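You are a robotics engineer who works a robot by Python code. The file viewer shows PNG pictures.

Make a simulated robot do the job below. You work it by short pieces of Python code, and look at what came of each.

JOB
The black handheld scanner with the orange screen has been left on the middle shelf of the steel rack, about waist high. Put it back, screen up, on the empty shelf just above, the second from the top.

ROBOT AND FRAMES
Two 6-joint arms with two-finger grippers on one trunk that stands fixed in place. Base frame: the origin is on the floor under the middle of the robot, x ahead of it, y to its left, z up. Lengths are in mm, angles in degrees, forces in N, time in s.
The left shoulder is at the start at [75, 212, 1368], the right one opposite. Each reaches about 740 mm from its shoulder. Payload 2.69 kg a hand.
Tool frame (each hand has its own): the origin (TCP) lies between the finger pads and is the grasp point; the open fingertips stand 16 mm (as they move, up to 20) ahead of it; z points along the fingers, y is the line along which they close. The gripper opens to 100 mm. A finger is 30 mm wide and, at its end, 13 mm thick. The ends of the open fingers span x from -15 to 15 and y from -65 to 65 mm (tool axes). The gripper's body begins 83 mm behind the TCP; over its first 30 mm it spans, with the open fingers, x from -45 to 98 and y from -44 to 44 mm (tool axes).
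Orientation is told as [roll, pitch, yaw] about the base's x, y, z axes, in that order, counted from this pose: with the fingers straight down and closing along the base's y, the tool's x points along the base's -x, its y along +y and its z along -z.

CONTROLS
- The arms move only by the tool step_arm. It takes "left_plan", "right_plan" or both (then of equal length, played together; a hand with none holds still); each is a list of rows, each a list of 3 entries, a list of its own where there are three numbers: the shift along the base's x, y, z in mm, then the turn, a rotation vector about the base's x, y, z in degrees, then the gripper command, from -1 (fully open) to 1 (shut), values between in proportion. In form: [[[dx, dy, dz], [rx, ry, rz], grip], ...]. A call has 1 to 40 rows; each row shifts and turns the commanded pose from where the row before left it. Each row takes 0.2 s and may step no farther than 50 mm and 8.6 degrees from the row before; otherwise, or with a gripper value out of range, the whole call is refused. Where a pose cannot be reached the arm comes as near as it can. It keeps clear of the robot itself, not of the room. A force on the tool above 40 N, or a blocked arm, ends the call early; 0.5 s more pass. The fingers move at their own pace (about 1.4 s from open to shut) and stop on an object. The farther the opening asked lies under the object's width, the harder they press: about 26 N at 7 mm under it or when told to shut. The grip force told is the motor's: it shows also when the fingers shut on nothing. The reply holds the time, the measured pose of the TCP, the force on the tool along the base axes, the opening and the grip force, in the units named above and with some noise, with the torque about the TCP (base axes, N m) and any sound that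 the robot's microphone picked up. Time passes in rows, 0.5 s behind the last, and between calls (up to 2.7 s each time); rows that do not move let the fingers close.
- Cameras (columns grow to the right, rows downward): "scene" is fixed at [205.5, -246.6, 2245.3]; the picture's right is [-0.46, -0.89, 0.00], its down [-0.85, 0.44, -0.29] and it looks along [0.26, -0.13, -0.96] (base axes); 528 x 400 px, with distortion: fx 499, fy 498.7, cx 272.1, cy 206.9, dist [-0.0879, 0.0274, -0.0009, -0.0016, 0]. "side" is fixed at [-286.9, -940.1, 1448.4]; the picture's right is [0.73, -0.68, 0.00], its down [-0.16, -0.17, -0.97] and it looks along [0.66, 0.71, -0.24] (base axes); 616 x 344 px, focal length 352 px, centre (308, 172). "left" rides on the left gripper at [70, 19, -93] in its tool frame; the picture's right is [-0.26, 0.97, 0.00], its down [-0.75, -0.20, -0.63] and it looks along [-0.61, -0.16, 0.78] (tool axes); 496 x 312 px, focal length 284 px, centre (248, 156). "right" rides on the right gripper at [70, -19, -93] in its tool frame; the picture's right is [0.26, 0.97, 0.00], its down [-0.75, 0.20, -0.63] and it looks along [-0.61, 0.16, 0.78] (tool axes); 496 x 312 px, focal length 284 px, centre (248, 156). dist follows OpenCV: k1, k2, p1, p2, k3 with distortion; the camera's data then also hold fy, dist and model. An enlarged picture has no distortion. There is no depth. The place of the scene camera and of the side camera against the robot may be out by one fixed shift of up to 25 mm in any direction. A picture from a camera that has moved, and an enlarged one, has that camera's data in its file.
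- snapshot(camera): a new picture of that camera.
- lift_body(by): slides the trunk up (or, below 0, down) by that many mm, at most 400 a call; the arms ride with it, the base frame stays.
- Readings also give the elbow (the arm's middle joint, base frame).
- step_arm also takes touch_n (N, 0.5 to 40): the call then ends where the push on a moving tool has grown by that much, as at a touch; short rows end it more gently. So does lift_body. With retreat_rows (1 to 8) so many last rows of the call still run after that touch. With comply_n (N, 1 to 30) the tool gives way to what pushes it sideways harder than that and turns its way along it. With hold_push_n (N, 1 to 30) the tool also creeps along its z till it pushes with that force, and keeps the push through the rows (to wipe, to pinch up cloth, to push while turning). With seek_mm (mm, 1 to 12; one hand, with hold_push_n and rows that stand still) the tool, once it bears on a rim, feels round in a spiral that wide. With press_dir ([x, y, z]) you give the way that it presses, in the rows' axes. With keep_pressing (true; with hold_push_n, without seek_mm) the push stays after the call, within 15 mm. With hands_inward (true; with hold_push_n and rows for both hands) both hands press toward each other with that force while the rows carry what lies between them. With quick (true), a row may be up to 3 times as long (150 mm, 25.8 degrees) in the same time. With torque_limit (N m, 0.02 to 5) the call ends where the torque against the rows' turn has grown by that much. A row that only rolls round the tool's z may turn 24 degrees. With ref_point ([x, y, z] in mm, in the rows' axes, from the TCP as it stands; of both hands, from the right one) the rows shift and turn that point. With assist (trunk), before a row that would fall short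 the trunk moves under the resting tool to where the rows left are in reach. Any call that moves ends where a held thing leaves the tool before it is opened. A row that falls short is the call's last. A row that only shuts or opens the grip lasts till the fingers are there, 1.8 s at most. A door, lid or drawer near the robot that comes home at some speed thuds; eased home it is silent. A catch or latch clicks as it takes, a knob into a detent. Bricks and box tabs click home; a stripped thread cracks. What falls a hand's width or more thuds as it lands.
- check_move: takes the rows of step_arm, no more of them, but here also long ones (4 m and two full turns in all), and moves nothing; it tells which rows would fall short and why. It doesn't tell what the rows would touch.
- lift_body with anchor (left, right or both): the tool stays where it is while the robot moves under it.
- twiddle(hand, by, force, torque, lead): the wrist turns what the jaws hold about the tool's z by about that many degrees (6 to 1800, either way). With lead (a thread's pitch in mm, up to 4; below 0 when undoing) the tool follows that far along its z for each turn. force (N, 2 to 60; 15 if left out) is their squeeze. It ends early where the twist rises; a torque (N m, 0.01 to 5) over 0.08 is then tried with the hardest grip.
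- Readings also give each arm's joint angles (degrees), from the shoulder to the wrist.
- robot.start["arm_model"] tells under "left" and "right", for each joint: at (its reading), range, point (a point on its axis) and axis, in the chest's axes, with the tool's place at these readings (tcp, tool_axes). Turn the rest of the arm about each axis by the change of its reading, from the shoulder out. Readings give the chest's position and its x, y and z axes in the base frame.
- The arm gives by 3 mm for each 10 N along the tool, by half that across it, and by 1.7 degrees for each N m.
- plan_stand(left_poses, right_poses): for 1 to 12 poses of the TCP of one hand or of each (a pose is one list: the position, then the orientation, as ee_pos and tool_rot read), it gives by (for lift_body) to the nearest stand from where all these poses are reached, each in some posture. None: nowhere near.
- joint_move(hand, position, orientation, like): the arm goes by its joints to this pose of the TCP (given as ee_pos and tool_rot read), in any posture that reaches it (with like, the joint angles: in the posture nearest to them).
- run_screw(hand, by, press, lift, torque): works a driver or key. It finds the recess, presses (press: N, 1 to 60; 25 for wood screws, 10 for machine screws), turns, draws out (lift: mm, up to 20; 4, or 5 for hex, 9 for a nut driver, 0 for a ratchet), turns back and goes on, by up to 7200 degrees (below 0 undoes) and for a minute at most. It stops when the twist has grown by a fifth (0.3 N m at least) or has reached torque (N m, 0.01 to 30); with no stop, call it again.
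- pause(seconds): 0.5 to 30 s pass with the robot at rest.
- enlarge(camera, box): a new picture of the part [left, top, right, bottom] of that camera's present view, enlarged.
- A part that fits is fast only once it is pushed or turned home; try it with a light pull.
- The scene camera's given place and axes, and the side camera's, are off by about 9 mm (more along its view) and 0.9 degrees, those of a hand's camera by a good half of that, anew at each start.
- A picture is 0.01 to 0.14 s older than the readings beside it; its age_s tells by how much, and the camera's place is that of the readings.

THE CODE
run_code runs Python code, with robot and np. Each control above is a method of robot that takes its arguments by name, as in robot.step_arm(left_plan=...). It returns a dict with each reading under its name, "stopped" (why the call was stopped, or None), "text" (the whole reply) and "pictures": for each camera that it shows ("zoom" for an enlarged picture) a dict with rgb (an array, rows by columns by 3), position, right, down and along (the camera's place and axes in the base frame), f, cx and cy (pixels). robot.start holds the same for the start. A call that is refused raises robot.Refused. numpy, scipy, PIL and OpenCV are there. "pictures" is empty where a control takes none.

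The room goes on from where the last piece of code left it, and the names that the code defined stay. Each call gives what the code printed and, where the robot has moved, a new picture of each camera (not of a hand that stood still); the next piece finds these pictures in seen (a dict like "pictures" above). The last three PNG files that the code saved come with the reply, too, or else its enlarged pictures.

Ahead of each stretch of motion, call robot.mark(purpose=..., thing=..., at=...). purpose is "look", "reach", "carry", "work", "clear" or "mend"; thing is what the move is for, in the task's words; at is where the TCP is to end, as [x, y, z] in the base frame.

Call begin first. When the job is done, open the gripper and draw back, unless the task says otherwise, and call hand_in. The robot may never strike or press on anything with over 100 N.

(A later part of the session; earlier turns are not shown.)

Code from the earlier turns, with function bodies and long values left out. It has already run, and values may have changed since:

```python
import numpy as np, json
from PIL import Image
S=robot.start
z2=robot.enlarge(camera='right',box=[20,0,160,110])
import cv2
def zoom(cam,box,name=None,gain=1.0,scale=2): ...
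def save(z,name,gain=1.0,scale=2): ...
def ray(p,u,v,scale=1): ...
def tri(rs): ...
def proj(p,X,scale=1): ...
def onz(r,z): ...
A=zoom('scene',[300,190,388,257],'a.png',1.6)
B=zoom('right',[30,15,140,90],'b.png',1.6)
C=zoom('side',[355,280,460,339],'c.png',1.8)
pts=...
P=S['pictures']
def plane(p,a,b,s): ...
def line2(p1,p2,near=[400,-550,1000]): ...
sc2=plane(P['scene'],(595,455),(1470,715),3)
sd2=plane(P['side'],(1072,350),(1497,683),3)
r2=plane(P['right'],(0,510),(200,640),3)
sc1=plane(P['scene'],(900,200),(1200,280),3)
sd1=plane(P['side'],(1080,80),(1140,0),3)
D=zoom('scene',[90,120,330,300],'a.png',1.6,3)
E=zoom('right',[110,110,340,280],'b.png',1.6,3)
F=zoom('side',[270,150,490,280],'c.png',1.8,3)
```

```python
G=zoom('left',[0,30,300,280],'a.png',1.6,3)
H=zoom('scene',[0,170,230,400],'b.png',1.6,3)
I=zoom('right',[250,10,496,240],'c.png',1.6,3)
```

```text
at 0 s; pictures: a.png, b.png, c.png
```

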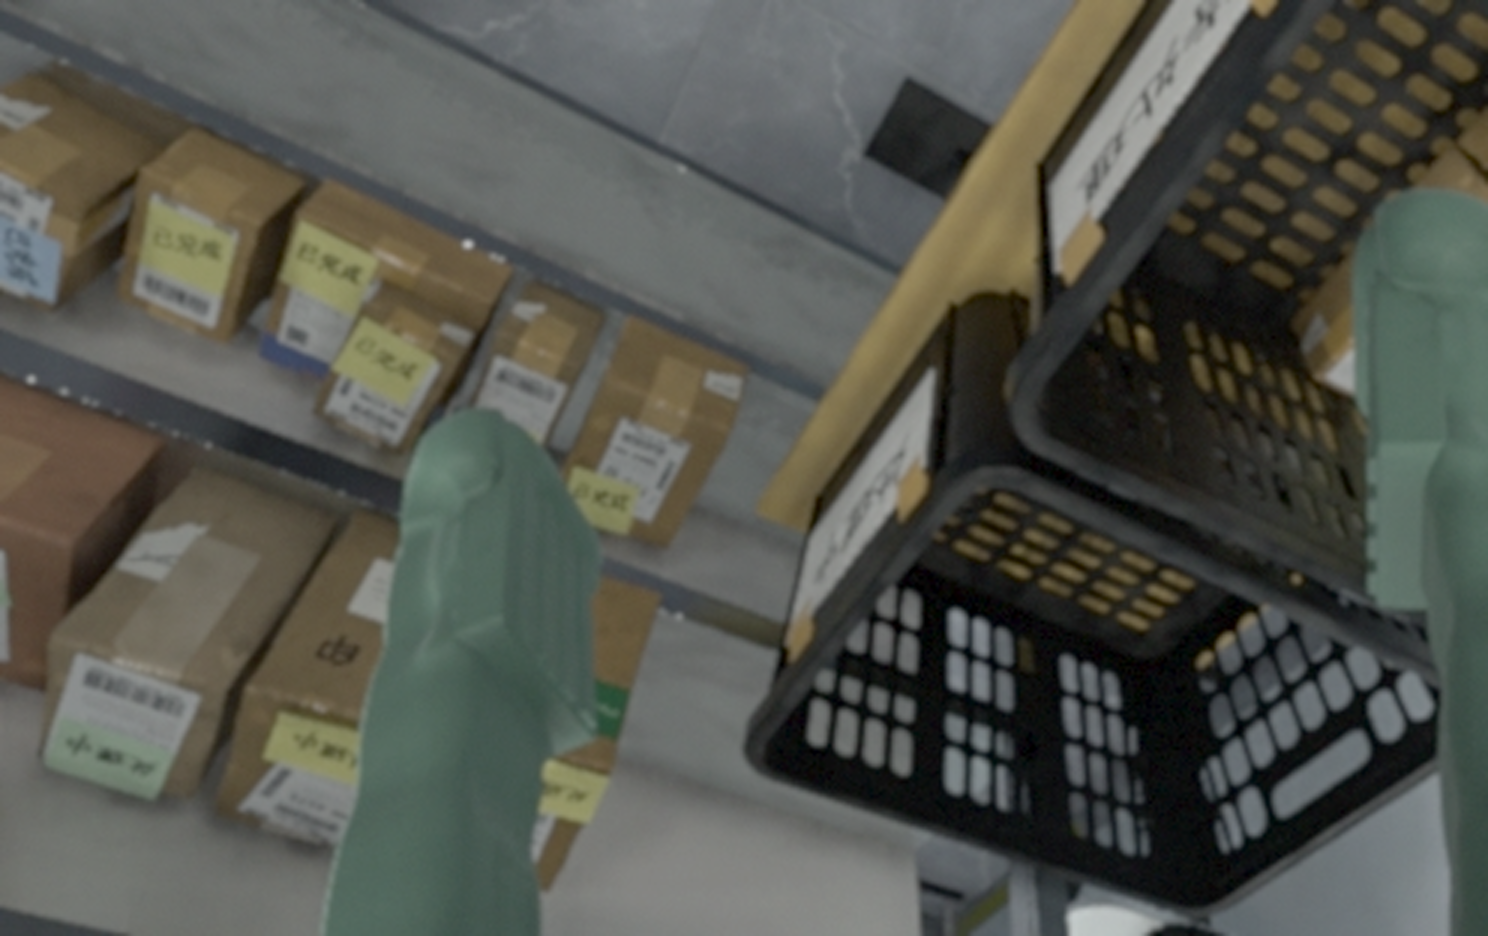

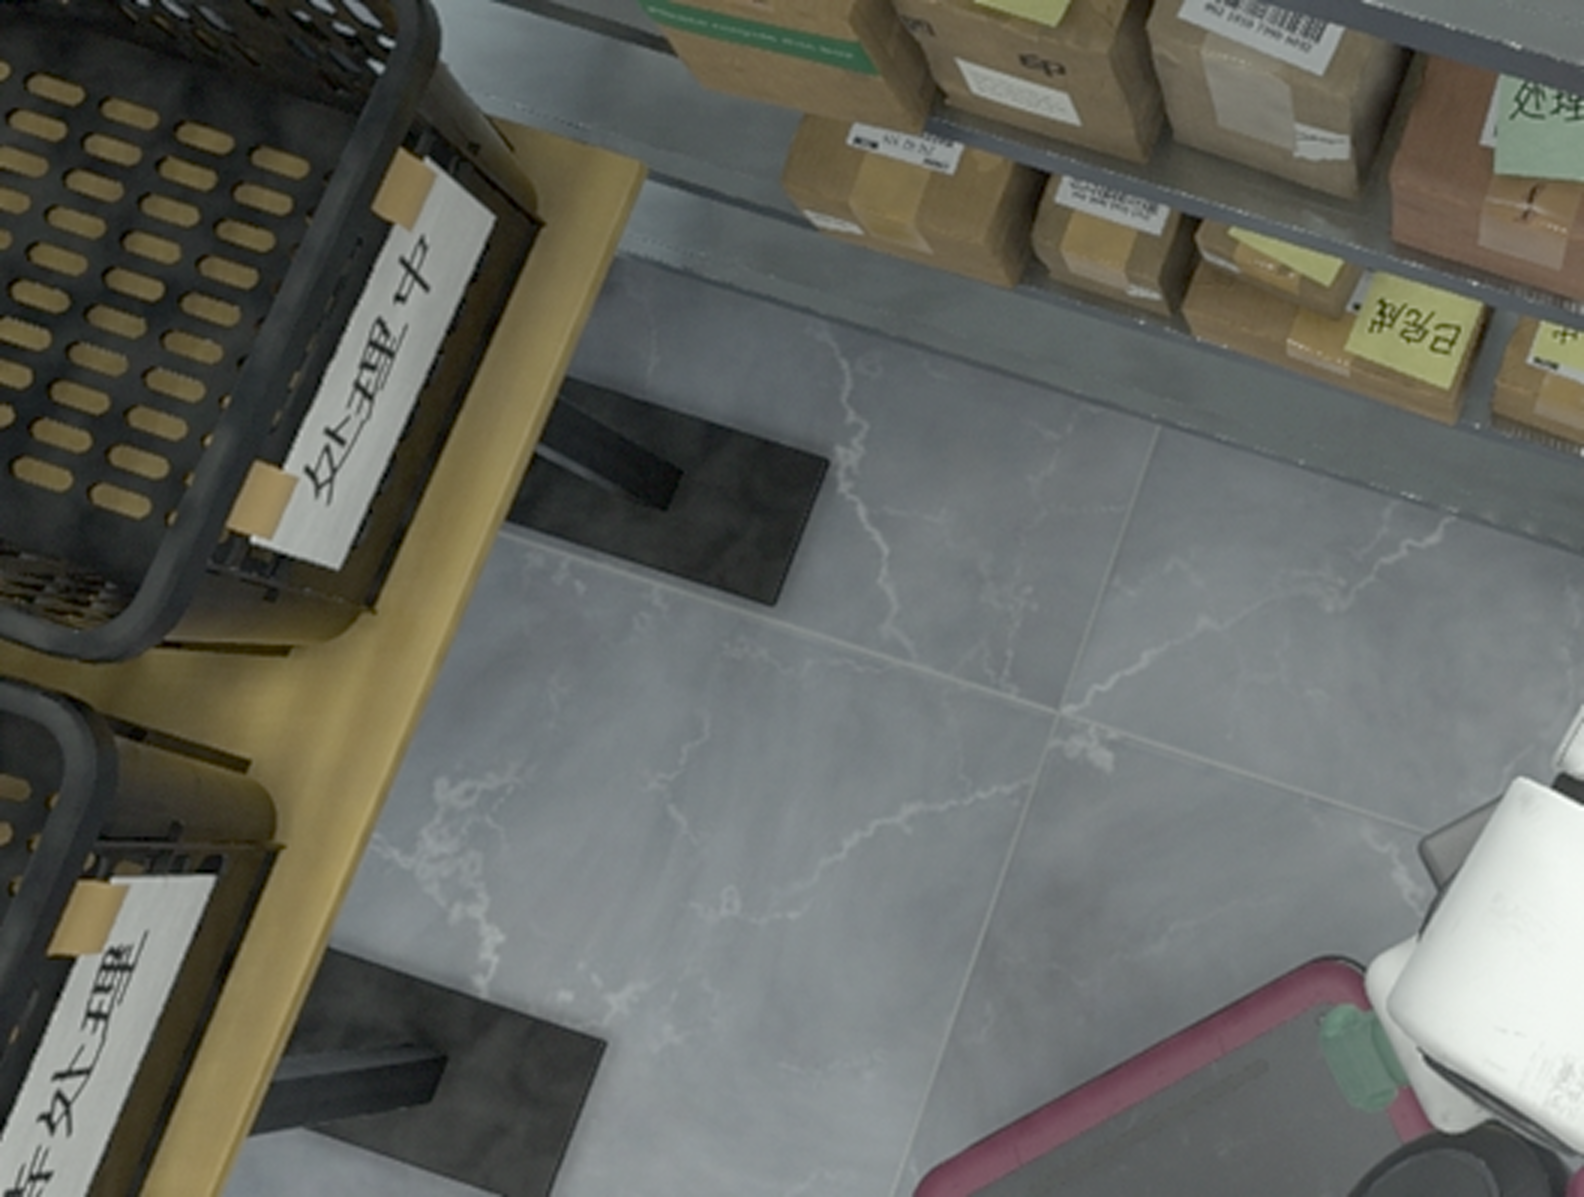

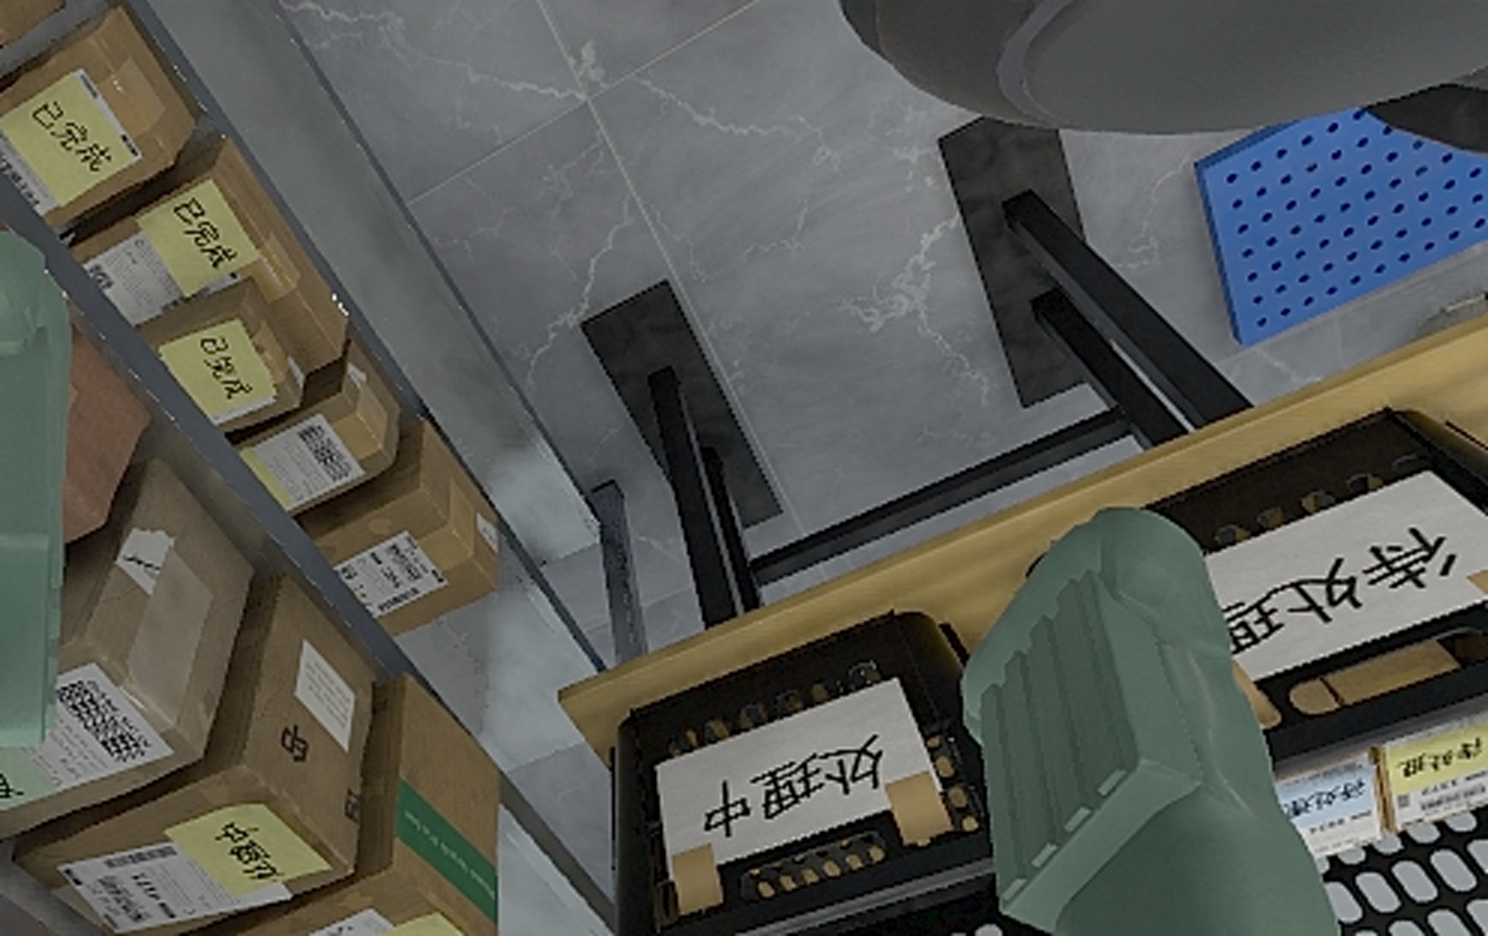

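```python
from scipy.optimize import least_squares
from scipy.spatial.transform import Rotation as Rot
obs=[] # (point, camname, pic, u,v,scale)
for k,(a,b,c) in pts.items():
    obs+= [(k,'scene',A,*a,2),(k,'right',B,*b,2)]
    if c: obs.append((k,'side',C,*c,2))
def add(k,*l):
    for cam,p,u,v in l: obs.append((k,cam,p,u,v,3))
add('y1',('scene',D,133,288),('right',E,899,761),('side',F,773,223))
add('y2',('scene',D,541,307),('right',E,671,624),('side',F,901,316))
add('l1',('scene',D,883,352),('right',E,458,469),('side',F,1011,420),('left',G,201,696))
add('l2',('scene',D,1070,429),('right',E,351,346),('side',F,1030,486),('left',G,77,654))
add('g1',('scene',D,494,430),('right',E,765,502),('side',F,819,467))
add('p1',('scene',H,496,217),('right',E,1111,485),('side',F,556,561))
add('p2',('scene',H,339,570),('right',E,1436,367),('side',F,176,559),('left',G,936,366))
add('f1',('scene',H,829,460),('right',I,581,325),('left',G,865,153))
add('f2',('scene',H,775,604),('right',I,667,280),('left',G,908,77))
add('f3',('scene',H,606,1042),('right',I,939,142))
add('floor',('scene',H,1060,714),('right',I,589,98))
add('y3',('scene',D,1232,836),('right',I,213,180),('left',G,301,222))
add('w1',('scene',D,757,494),('right',E,637,315),('left',G,379,559))
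add('y4',('scene',D,1476,848),('right',I,84,69),('left',G,153,194))
cams=['scene','side','right','left']
def corr(p,cam,x):
    i=cams.index(cam);t=x[6*i:6*i+3].copy();w=x[6*i+3:6*i+6]
    M=np.array([p['right'],p['down'],p['along']]).T
    q=dict(p);M2=M@Rot.from_rotvec(np.radians(w)).as_matrix()
    q['position']=p['position']+M@t+(x[24:27] if i<2 else 0)
    q['right'],q['down'],q['along']=M2.T
    return q
def bundle(obs):
    names=sorted({o[0] for o in obs})
    X0=[tri([ray(o[2],*o[3:]) for o in obs if o[0]==n])[0] for n in names]
    def res(x):
        r=[];X=dict(zip(names,x[27:].reshape(-1,3)))
        for k,cam,p,u,v,s in obs:
            e=(proj(corr(p,cam,x),X[k],s)-[u,v])/(s*p['f'])/0.001
            r+=list(e)
        for i in range(4):
            k=1 if i<2 else .55
            r+=list(x[6*i:6*i+3]/(np.array([5,5,8])*k))+list(x[6*i+3:6*i+6]/(.55*k))
        r+=list(x[24:27]/11)
        r.append(X['floor'][2]/1)
        return np.array(r)
    sol=least_squares(res,np.r_[np.zeros(27),np.ravel(X0)],loss='soft_l1',f_scale=2)
    cov=np.linalg.inv(sol.jac.T@sol.jac);sd=np.sqrt(np.diag(cov))
    return sol.x[:27],dict(zip(names,sol.x[27:].reshape(-1,3))),dict(zip(names,sd[27:].reshape(-1,3))),sol.fun
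cx,X,SD,rr=bundle(obs)
print(cx[:24].reshape(4,6),cx[24:]);print(rr)
for k in X: print(k,X[k],SD[k])
Pc={k:corr(P[k],k,cx) for k in cams}
sc2=plane(Pc['scene'],(595,455),(1470,715),3);sd2=plane(Pc['side'],(1072,350),(1497,683),3);r2=plane(Pc['right'],(0,510),(200,640),3)
print(line2(sc2,sd2),line2(sc2,r2))
sc1=plane(Pc['scene'],(900,200),(1200,280),3);sd1=plane(Pc['side'],(1080,80),(1140,0),3)
print(line2(sc1,sd1))
```

```text
[[ 0.2 -1.1  1.2 -0.8  0.4  0. ]
 [-3.  -0.2  1.8 -0.1  0.3  0.5]
 [-1.4  0.2  5.1 -0.1 -0.  -0.3]
 [ 0.1 -0.3 -6.1 -0.3 -0.1  0. ]] [-2.9  9.6 -0.3]
[-0.1 -0.1  0.1 -0.2  0.3 -0.2 -0.  -0.1 -0.1  0.  -0.2  0.1  0.1 -0.
  0.   0.  -0.  -0.   0.3  0.  -0.1  0.3 -0.4  0.2  0.2 -0.  -0.1  0.3
 -0.4  0.2 -0.  -0.1 -0.  -0.  -0.   0.   0.2 -0.2  0.1 -0.1  0.1 -0.1
  0.1 -0.2  0.1 -0.1  0.1 -0.1  0.2  0.2  0.1  0.1  0.1  0.  -0.1  0.
 -0.  -0.   0.   0.   0.   0.   0.1  0.   0.   0.   0.2  0.   0.1  0.
  0.7 -0.4  0.6  0.2 -0.   0.3 -0.1 -0.3  0.1 -0.4  0.1 -0.5 -0.2 -0.
  0.2 -0.9  0.1 -0.  -0.   0.9 -0.4  0.1 -0.2  0.2  0.2 -0.2 -0.1 -0.5
 -0.1 -0.1 -0.1 -0.1 -0.2 -0.  -0.1  0.5 -0.4  0.4 -0.2  0.3  0.3 -0.
  0.1  0.5  0.4 -0.   0.  -0.4  0.1  0.1  0.3 -0.8  0.1  0.9 -0.1 -0.
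 -0.2  0.3 -0.1 -0.4  0.  -0.2  0.1 -0.1  0.2  0.   0.1  0.1  0.1  0.
 -0.1  0.2 -0.  -0.3 -0.7  0.1 -0.3 -0.2 -0.1  0.1 -0.9  0.8 -0.8  0.1
  0.1 -0.1  0.  -0.2  0.2 -1.5  0.7  0.  -0.6 -0.   0.2 -0.2  0.6  0.8
 -0.5  0.1  1.2 -0.3 -0.2 -0.8  0.  -0.1 -1.4 -0.9 -0.2  0.  -0.3  0.9
 -0.  -0. ]
0 [ 363.2 -560.3  927.1] [4.  4.1 4.8]
1 [ 404.8 -536.   927.1] [4.1 4.1 4.7]
4 [ 396.1 -527.1  926.9] [4.1 4.  4.7]
5 [ 385.2 -538.1  926.9] [4.1 4.1 4.7]
6 [ 374.3 -549.2  926.9] [4.  4.1 4.7]
7 [ 387.4 -518.3  926.6] [4.  4.  4.7]
8 [ 376.1 -529.   926.6] [4.  4.  4.7]
9 [ 365.1 -540.2  926.7] [4.  4.  4.7]
IO [ 354.  -551.4  927. ] [4.  4.1 4.8]
blu [ 401.5 -586.5  926.1] [4.5 4.7 6.3]
f1 [796.6  45.1  -0.3] [ 9.   5.9 15.8]
f2 [700.2 139.4   3. ] [ 8.4  5.9 15.7]
f3 [427.4 410.2   9.4] [ 7.5  8.7 19.4]
floor [497.  -43.7  -0. ] [6.3 5.9 1. ]
g1 [ 703.8 -186.1 1005.9] [4.8 3.6 4.8]
l1 [ 634.1 -332.4 1081.1] [4.2 3.5 4.2]
l2 [ 573.8 -381.  1081.5] [4.  3.6 4.2]
p1 [780.3  46.6 871.4] [5.7 4.  5.8]
p2 [633.8 195.3 871.7] [5.  3.7 5.4]
sBL [ 425.4 -551.2  925.8] [4.5 4.5 6.3]
sBR [ 387.  -589.4  926.8] [4.4 4.7 6.4]
w1 [ 653.2 -268.5  941.7] [4.6 3.7 4.8]
y1 [ 784.6  -92.7 1089.3] [5.2 3.5 4.7]
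y2 [ 708.1 -225.3 1086.7] [4.7 3.5 4.5]
y3 [ 495.  -417.2  581.4] [5.1 4.7 7.2]
y4 [ 427.8 -521.2  600.9] [5.  5.  7.3]
yel [ 422.1 -565.7  925.9] [4.5 4.5 6.3]
(array([ 379.3, -529.5, 1298.6]), array([-705.4, -708.8,   -0.1])) (array([ 382.1, -526.9, 1298.4]), array([708.4, 705.8, -12.1]))
(array([ 386.7, -527.7, 1706. ]), array([-698. , -716.1,    9.5]))
at 0 s; pictures: none, as the robot has not moved
```

```python
n_=np.array([1,-1,0])/2**.5;u_=np.array([1,1,0])/2**.5;z_=np.array([0,0,1.])
RK=np.array([n_,u_,z_])
def rk(X): return RK@np.array(X,float)
def bs(q): return RK.T@np.array(q,float)
def ortho(p,z,n0,n1,u0,u1,res=4):
    nn,uu=np.meshgrid(np.arange(n1,n0,-1/res),np.arange(u1,u0,-1/res),indexing='ij')
    W=np.stack([nn,uu,np.full_like(nn,z)],-1)@RK-p['position']
    a=W@p['along'];mx=p['cx']+p['f']*(W@p['right'])/a;my=p['cy']+p['f']*(W@p['down'])/a
    im=cv2.remap(p['rgb'],mx.astype('f4'),my.astype('f4'),cv2.INTER_CUBIC)
    im=((im/255.)**(1/1.7)*255).astype('u1')
    for n in range(int(np.ceil(n0/20)*20),n1,20):
        y=int((n1-n)*res);cv2.line(im,(0,y),(im.shape[1],y),(0,255,255),1);cv2.putText(im,str(n),(0,y-2),0,.45,(255,255,0),1)
    for u in range(int(np.ceil(u0/20)*20),u1,20):
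        x=int((u1-u)*res);cv2.line(im,(x,0),(x,im.shape[0]),(0,255,255),1);cv2.putText(im,str(u),(x+2,12),0,.45,(255,255,0),1)
    return im
Ac=corr(A,'scene',cx);Bc=corr(z2['pictures']['zoom'],'right',cx);Cc=corr(C,'side',cx)
Image.fromarray(np.hstack([ortho(Ac,924,590,810,-210,-30),ortho(corr(B,'right',cx),924,590,810,-210,-30)])).save('a.png')
Image.fromarray(np.hstack([ortho(Ac,898,590,810,-210,-30),ortho(Bc,898,590,810,-210,-30)])).save('b.png')
for k in ['7','IO','sBL','sBR']:print(k,rk(X[k]))
print('right box top corner',rk(tri([ray(Ac,828,622,2),ray(Cc,624,242,2)])[0]))
Fc=corr(F,'side',cx)
print('left box top corner',rk(tri([ray(Ac,227,372,2),ray(Fc,1062,880,3)])[0]))
for k in ['p1','p2','y1','f1']:print(k,rk(X[k]))
print('shoulder',rk([75,-212,1368]),'tcp',rk(S['right_ee_pos']),'left',rk(S['left_ee_pos']))
def onn(r,n):
    o,d=r;return rk(o+d*(n-o@n_)/(d@n_))
print('shelf2 lip bottom',onn(ray(Fc,1500,545,3),642.6),onn(ray(Fc,1848,600,3),642.6),onn(ray(Pc['right'],0,405,3),642.6),onn(ray(Pc['right'],0,510,3),642.6))
print('post',onn(ray(Pc['scene'],1228,940,3),642.6),onn(ray(Pc['scene'],1580,850,3),642.6),onn(ray(Pc['side'],1497,683,3),642.6))
print('back edge',rk(onz(ray(Pc['side'],1527,465,3),1298)),rk(onz(ray(Pc['side'],1210,350,3),1298)))
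```

```text
7 [640.4 -92.5 926.6]
IO [ 640.2 -139.6  927. ]
sBL [690.5 -89.  925.8]
sBR [ 690.4 -143.1  926.8]
right box top corner [ 643.6 -188.8  997.4]
left box top corner [ 651.   -49.5 1017.8]
p1 [518.8 584.7 871.4]
p2 [310.  586.3 871.7]
y1 [ 620.4  489.2 1089.3]
f1 [531.4 595.2  -0.3]
shoulder [ 202.9  -96.9 1368. ] tcp [ 315.3  -66.7 1454.4] left [ -12.   394.3 1452.8]
shelf2 lip bottom [ 642.6 -382.7 1261.1] [ 642.6 -500.7 1299.4] [ 642.6 -106.  1260.3] [ 642.6  -79.5 1298.2]
post [ 642.6 -563.8   40.4] [ 642.6 -575.  1062.8] [ 642.6 -505.9 1299.4]
back edge [ 864.7  -97.8 1298. ] [ 861.1  863.8 1298. ]
at 0 s; pictures: a.png, b.png
```

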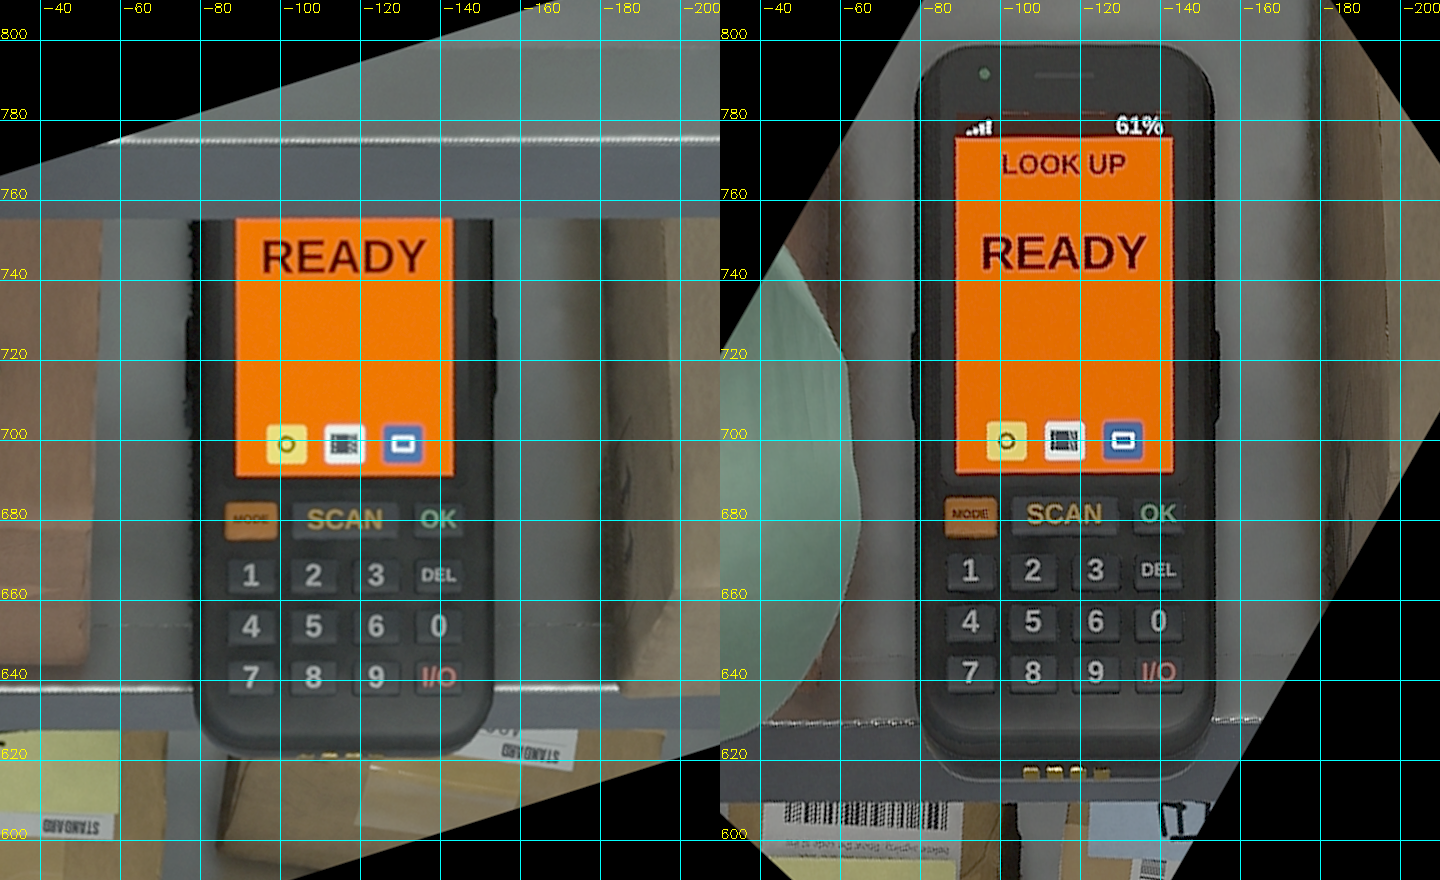

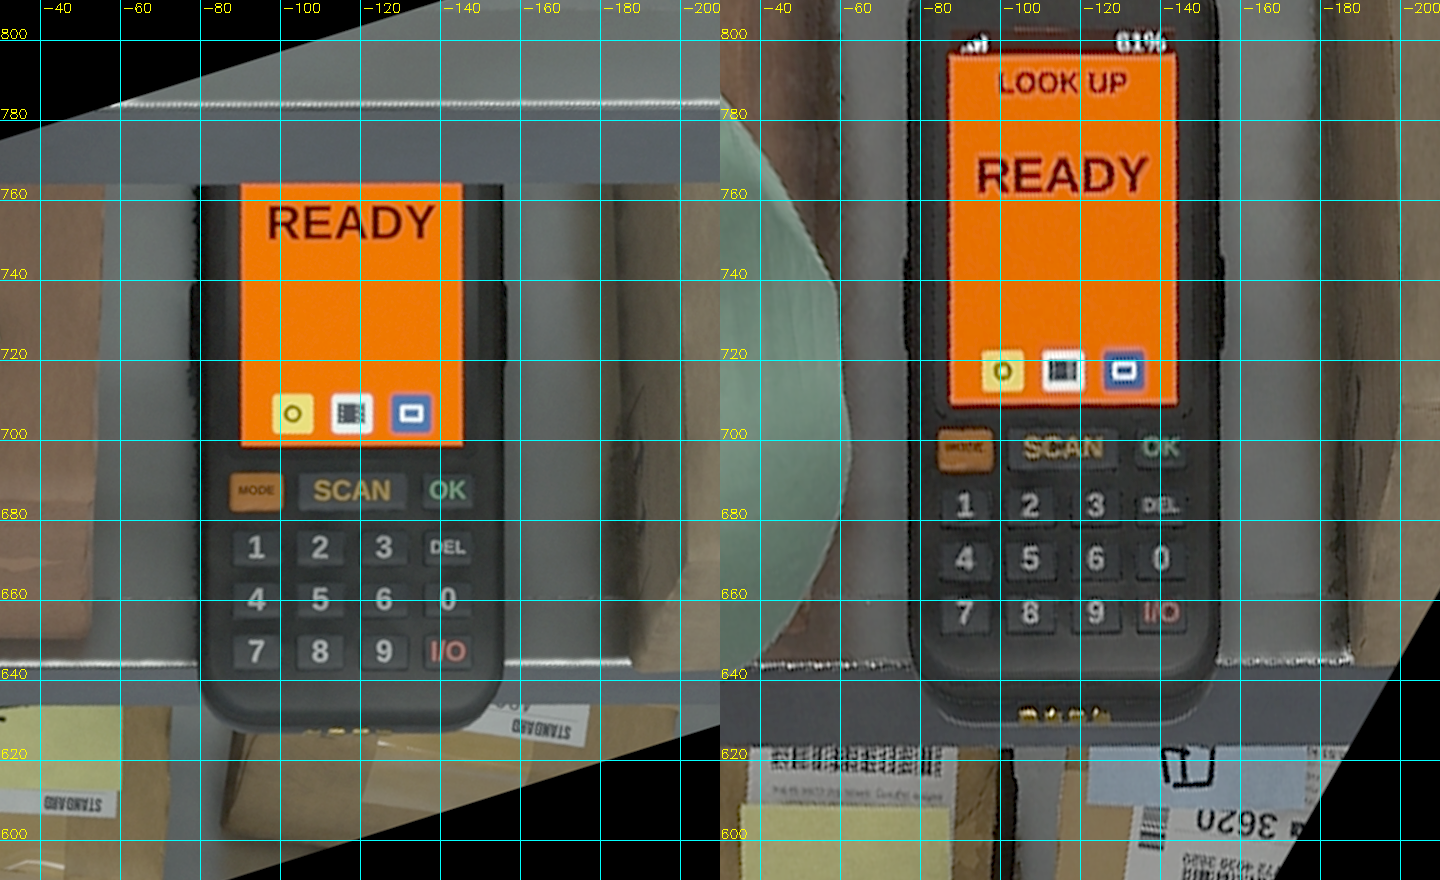

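```python
J=zoom('side',[215,0,305,100],'a.png',1.6,2)
K=zoom('scene',[400,130,528,320],'b.png',1.8,2)
L=zoom('right',[0,30,130,190],'c.png',1.6,2)
am=S['arm_model']['right']
def fk(q,chest=np.array([0,0,1367.5]),am=am):
    R=np.eye(3);t=np.zeros(3);ps=[]
    for i in range(7):
        p=np.array(am['point'][i]);a=np.array(am['axis'][i])
        ps.append(R@p+t+chest)
        if i==2: continue
        Ri=Rot.from_rotvec(a/np.linalg.norm(a)*np.radians(q[i]-am['at'][i])).as_matrix()
        t=t+R@(p-Ri@p);R=R@Ri
    return R@np.array(am['tcp'])+t+chest,R@np.array(am['tool_axes']).T,ps
idx=[0,1,3,4,5,6];rng=np.array(am['range'])[idx]
def full(q6): return np.insert(q6,2,0)
def ik(p,R,q0,chest=np.array([0,0,1367.5])):
    def f(q):
        a,b,_=fk(full(q),chest);return np.r_[a-p,200*Rot.from_matrix(b@R.T).as_rotvec()]
    s=least_squares(f,np.clip(np.array(q0)[idx],rng[:,0]+.01,rng[:,1]-.01),bounds=(rng[:,0],rng[:,1]),max_nfev=60)
    return full(s.x),np.linalg.norm(s.fun)
def toolR(th,up=False,yaw=0):
    R0=np.diag([-1.,1,-1])
    R=Rot.from_euler('xyz',[0,-(90-th),-45+yaw],degrees=True).as_matrix()@R0
    return R@np.diag([-1.,-1,1]) if up else R
rs=np.random.RandomState(0)
for th in (30,45):
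  for up in (False,True):
    for nm,p in (('grasp',[680,-116,917]),('place',[718,-116,1317])):
        sols=[]
        for i in range(12):
            q,e=ik(bs(p),toolR(th,up),full(rs.uniform(rng[:,0],rng[:,1])))
            if e<.5 and not any(np.abs(q-s).max()<2 for s in sols): sols.append(q)
        for q in sols: print(th,up,nm,q,'elbow',rk(fk(q)[2][3]))
```

```text
30 False grasp [ -4.8  28.7   0.   58.5 -53.  -22.7 101. ] elbow [ 299.  -196.8 1113.9]
30 False grasp [  -5.7   41.8    0.    75.3  164.    33.3 -106.8] elbow [ 334.8 -236.8 1151.6]
30 True grasp [ -5.7  41.8   0.   75.3 164.   33.3  73.2] elbow [ 334.8 -236.9 1151.7]
30 True grasp [ -4.8  28.7   0.   58.5 -52.9 -22.7 -79.1] elbow [ 299.  -196.8 1113.9]
45 False grasp [  -2.8   47.9    0.    69.9 -163.3   37.8 -131. ] elbow [ 361.  -241.3 1173.6]
45 False grasp [ -2.9  31.2   0.   72.7  -6.  -40.   57.9] elbow [ 313.8 -197.7 1120.6]
45 True grasp [  -2.7   47.9    0.    69.8 -163.3   37.8   49. ] elbow [ 361.1 -241.3 1173.7]
45 True grasp [  -2.9   31.3    0.    72.7   -6.   -40.  -122.1] elbow [ 313.9 -197.7 1120.6]
at 0 s; pictures: a.png, b.png, c.png
```

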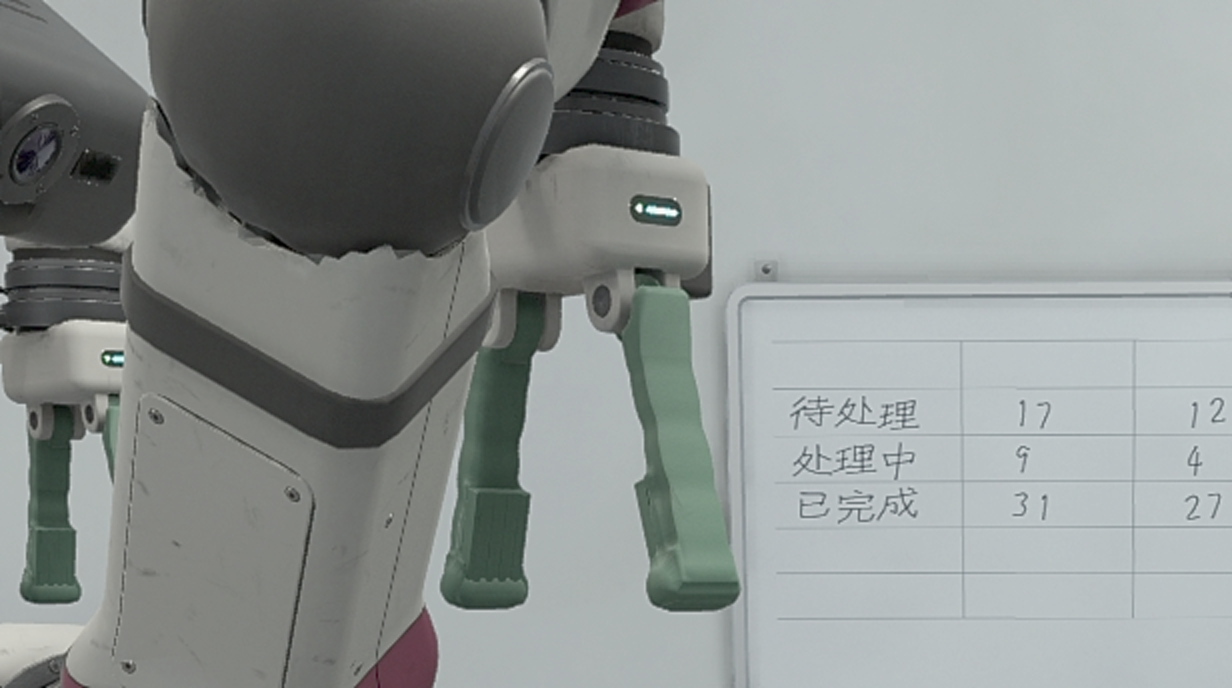

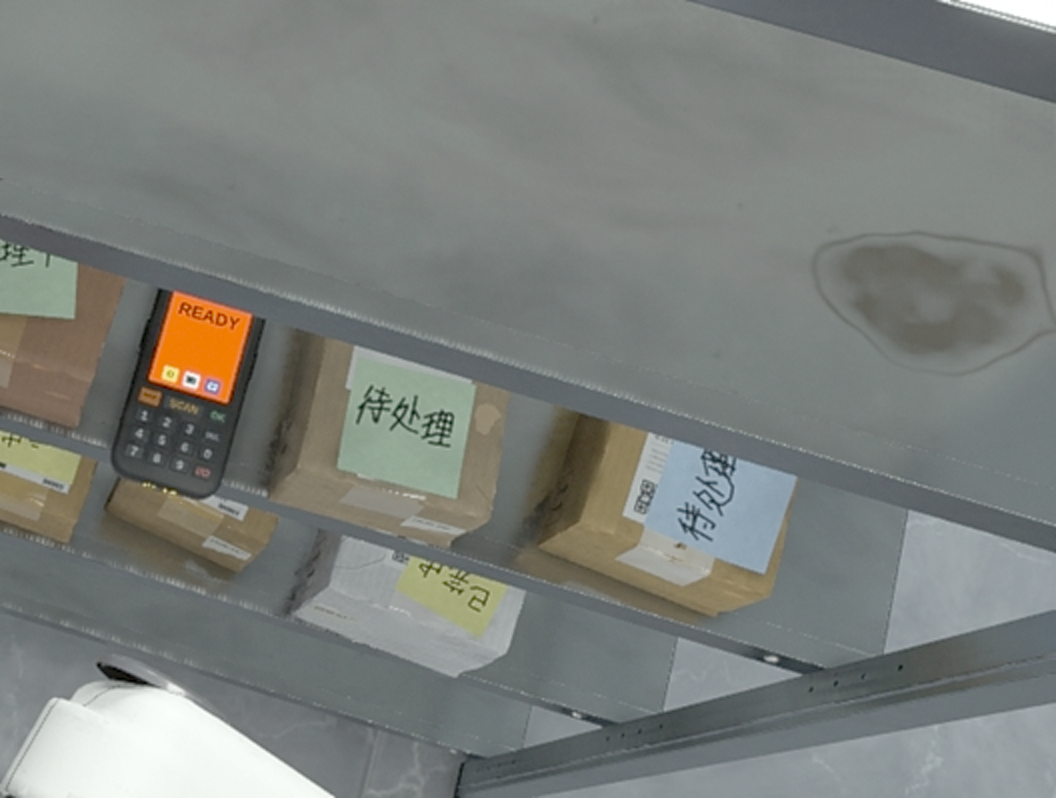

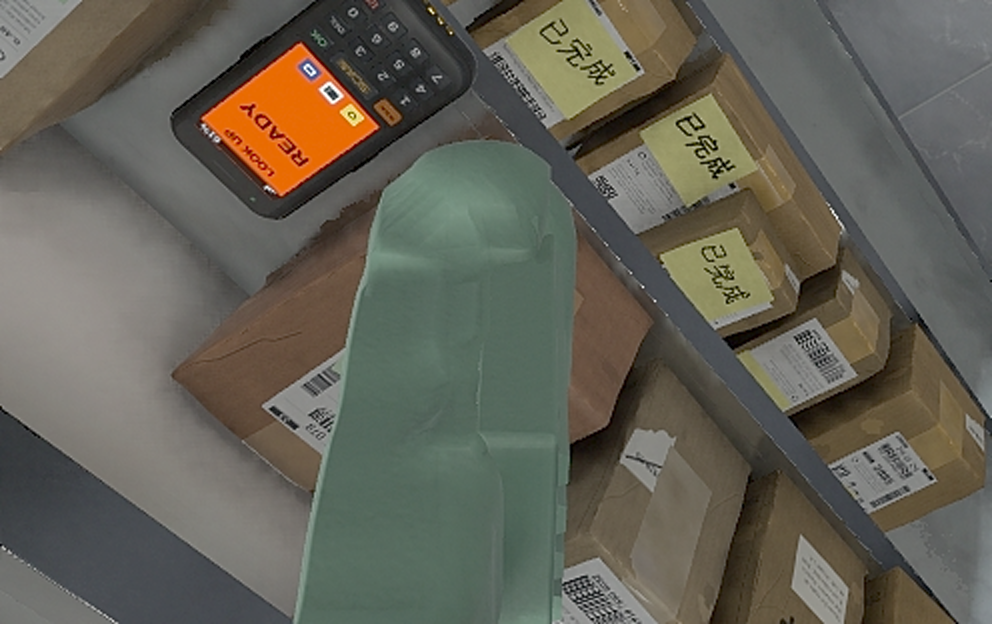

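```python
M1=zoom('right',[50,55,200,205],'a.png',1.6,3)
M2=zoom('right',[350,125,470,245],'b.png',1.6,3)
M3=zoom('side',[228,35,290,93],'c.png',1.6,3)
Lc=corr(L,'right',cx)
print('back of middle shelf',rk(onz(ray(Lc,62,125,2),898)),rk(onz(ray(Lc,245,293,2),898)))
```

```text
back of middle shelf [ 871.7 -182.1  898. ] [873.4 -53.9 898. ]
at 0 s; pictures: a.png, b.png, c.png
```

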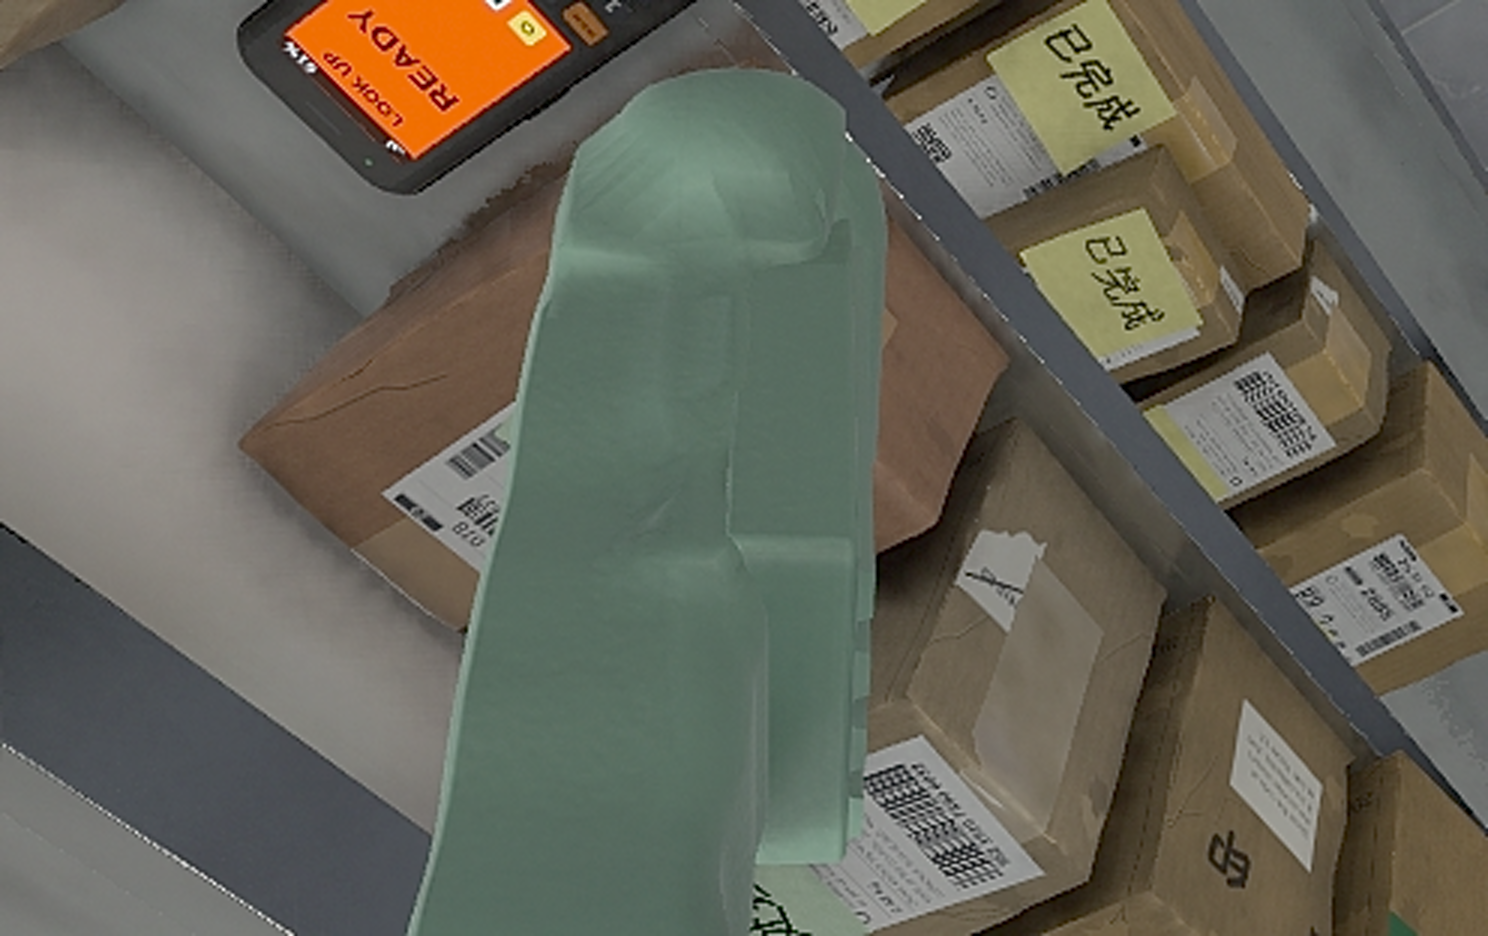

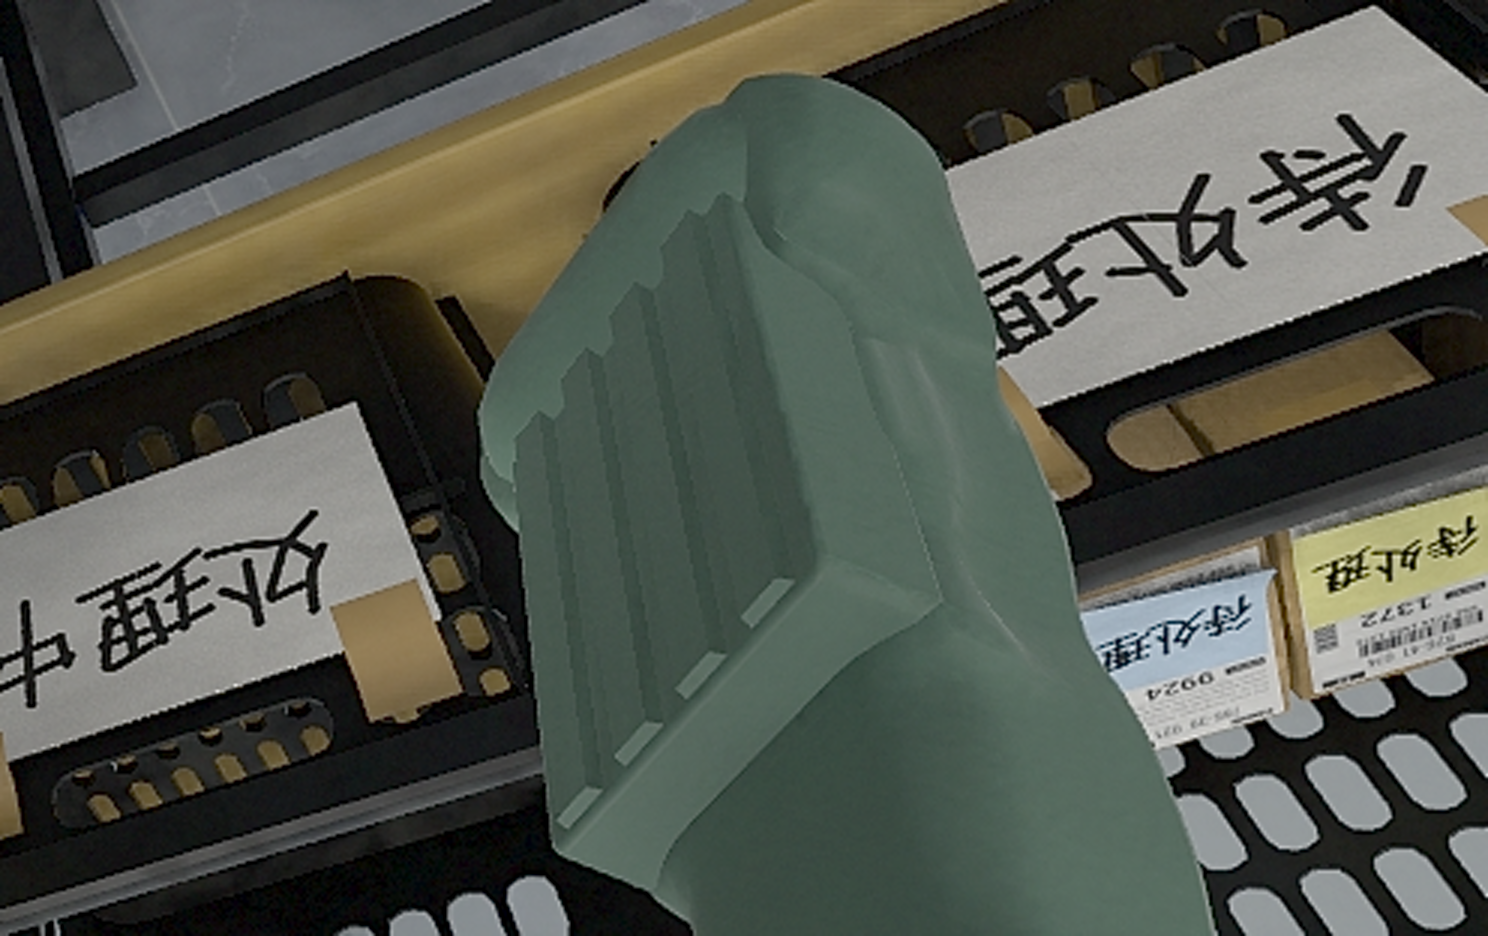

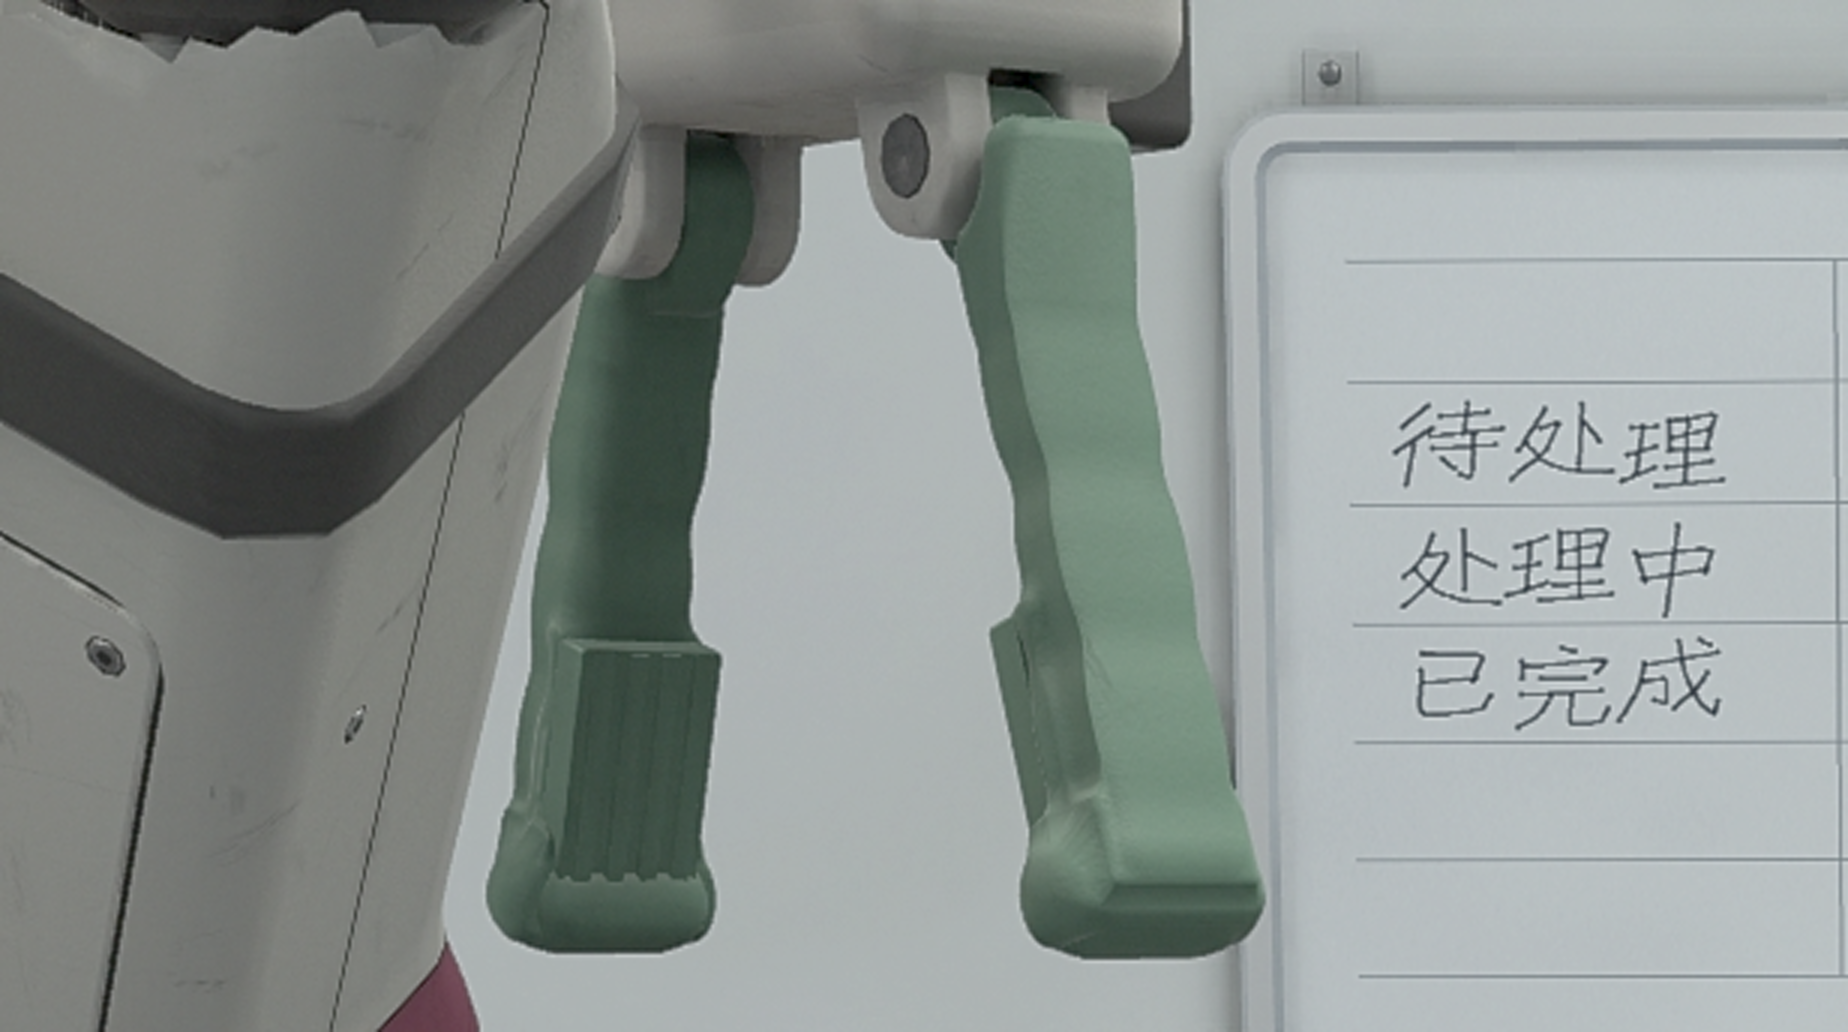

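```python
R0=np.diag([-1.,1,-1])
def Rof(rpy): return Rot.from_euler('xyz',rpy,degrees=True).as_matrix()@R0
def rpyof(R): return Rot.from_matrix(R@R0.T).as_euler('xyz',degrees=True)
p0=np.array(S['right_ee_pos']);Rs=Rof(S['right_tool_rot'])
def tray(p,u,v,s,m=(1,1,1)):
    o,d=ray(p,u,v,s);return Rs.T@(o-p0)*m,Rs.T@d*m
for nm,a,b in (('rear +x',(853,540),(818,555)),('rear -x',(845,862),(556,848)),('front +x',(850,222),(728,195))):
    print(nm,tri([tray(M1,*a,3,(1,-1,1)),tray(M2,*b,3)]))
M3c=corr(M3,'side',cx)
def onx(r,x):
    o,d=r;return o+d*(x-o[0])/d[0]
for nm,uv,x in (('L rear +x',(582,652),11),('L rear -x',(721,655),-11),('L front +x',(562,880),11),('L front -x',(700,875),-11),('R rear +x',(990,630),11),('R mid +x',(1030,828),11),('tipL',(600,953),0),('tipR',(1145,958),0),('pivot',(905,155),12)):
    print(nm,onx(tray(M3c,*uv,3),x))
```

```text
rear +x (array([ 32.8,  29.8, -47.9]), [0.0, 0.0])
rear -x (array([ 18.6,  29.5, -48.3]), [0.0, 0.0])
front +x (array([ 33.3,  35. , -29.6]), [0.0, 0.0])
L rear +x [ 11.   46.7 -23.7]
L rear -x [-11.   48.2 -23.8]
L front +x [11.  54.   4.3]
L front -x [-11.   55.4   3.7]
R rear +x [ 11.  -39.8 -23.6]
R mid +x [ 11.  -46.2  -1.1]
tipL [ 0.  63.  13.5]
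tipR [  0.  -53.1  13.8]
pivot [ 12.  -28.  -76.9]
at 0 s; pictures: none, as the robot has not moved
```

```python
N1=zoom('left',[70,125,190,245],'a.png',1.6,3)
N2=zoom('left',[320,70,460,210],'b.png',1.6,3)
N3=zoom('side',[150,40,210,97],'c.png',1.6,3)
```

```text
at 0 s; pictures: a.png, b.png, c.png
```

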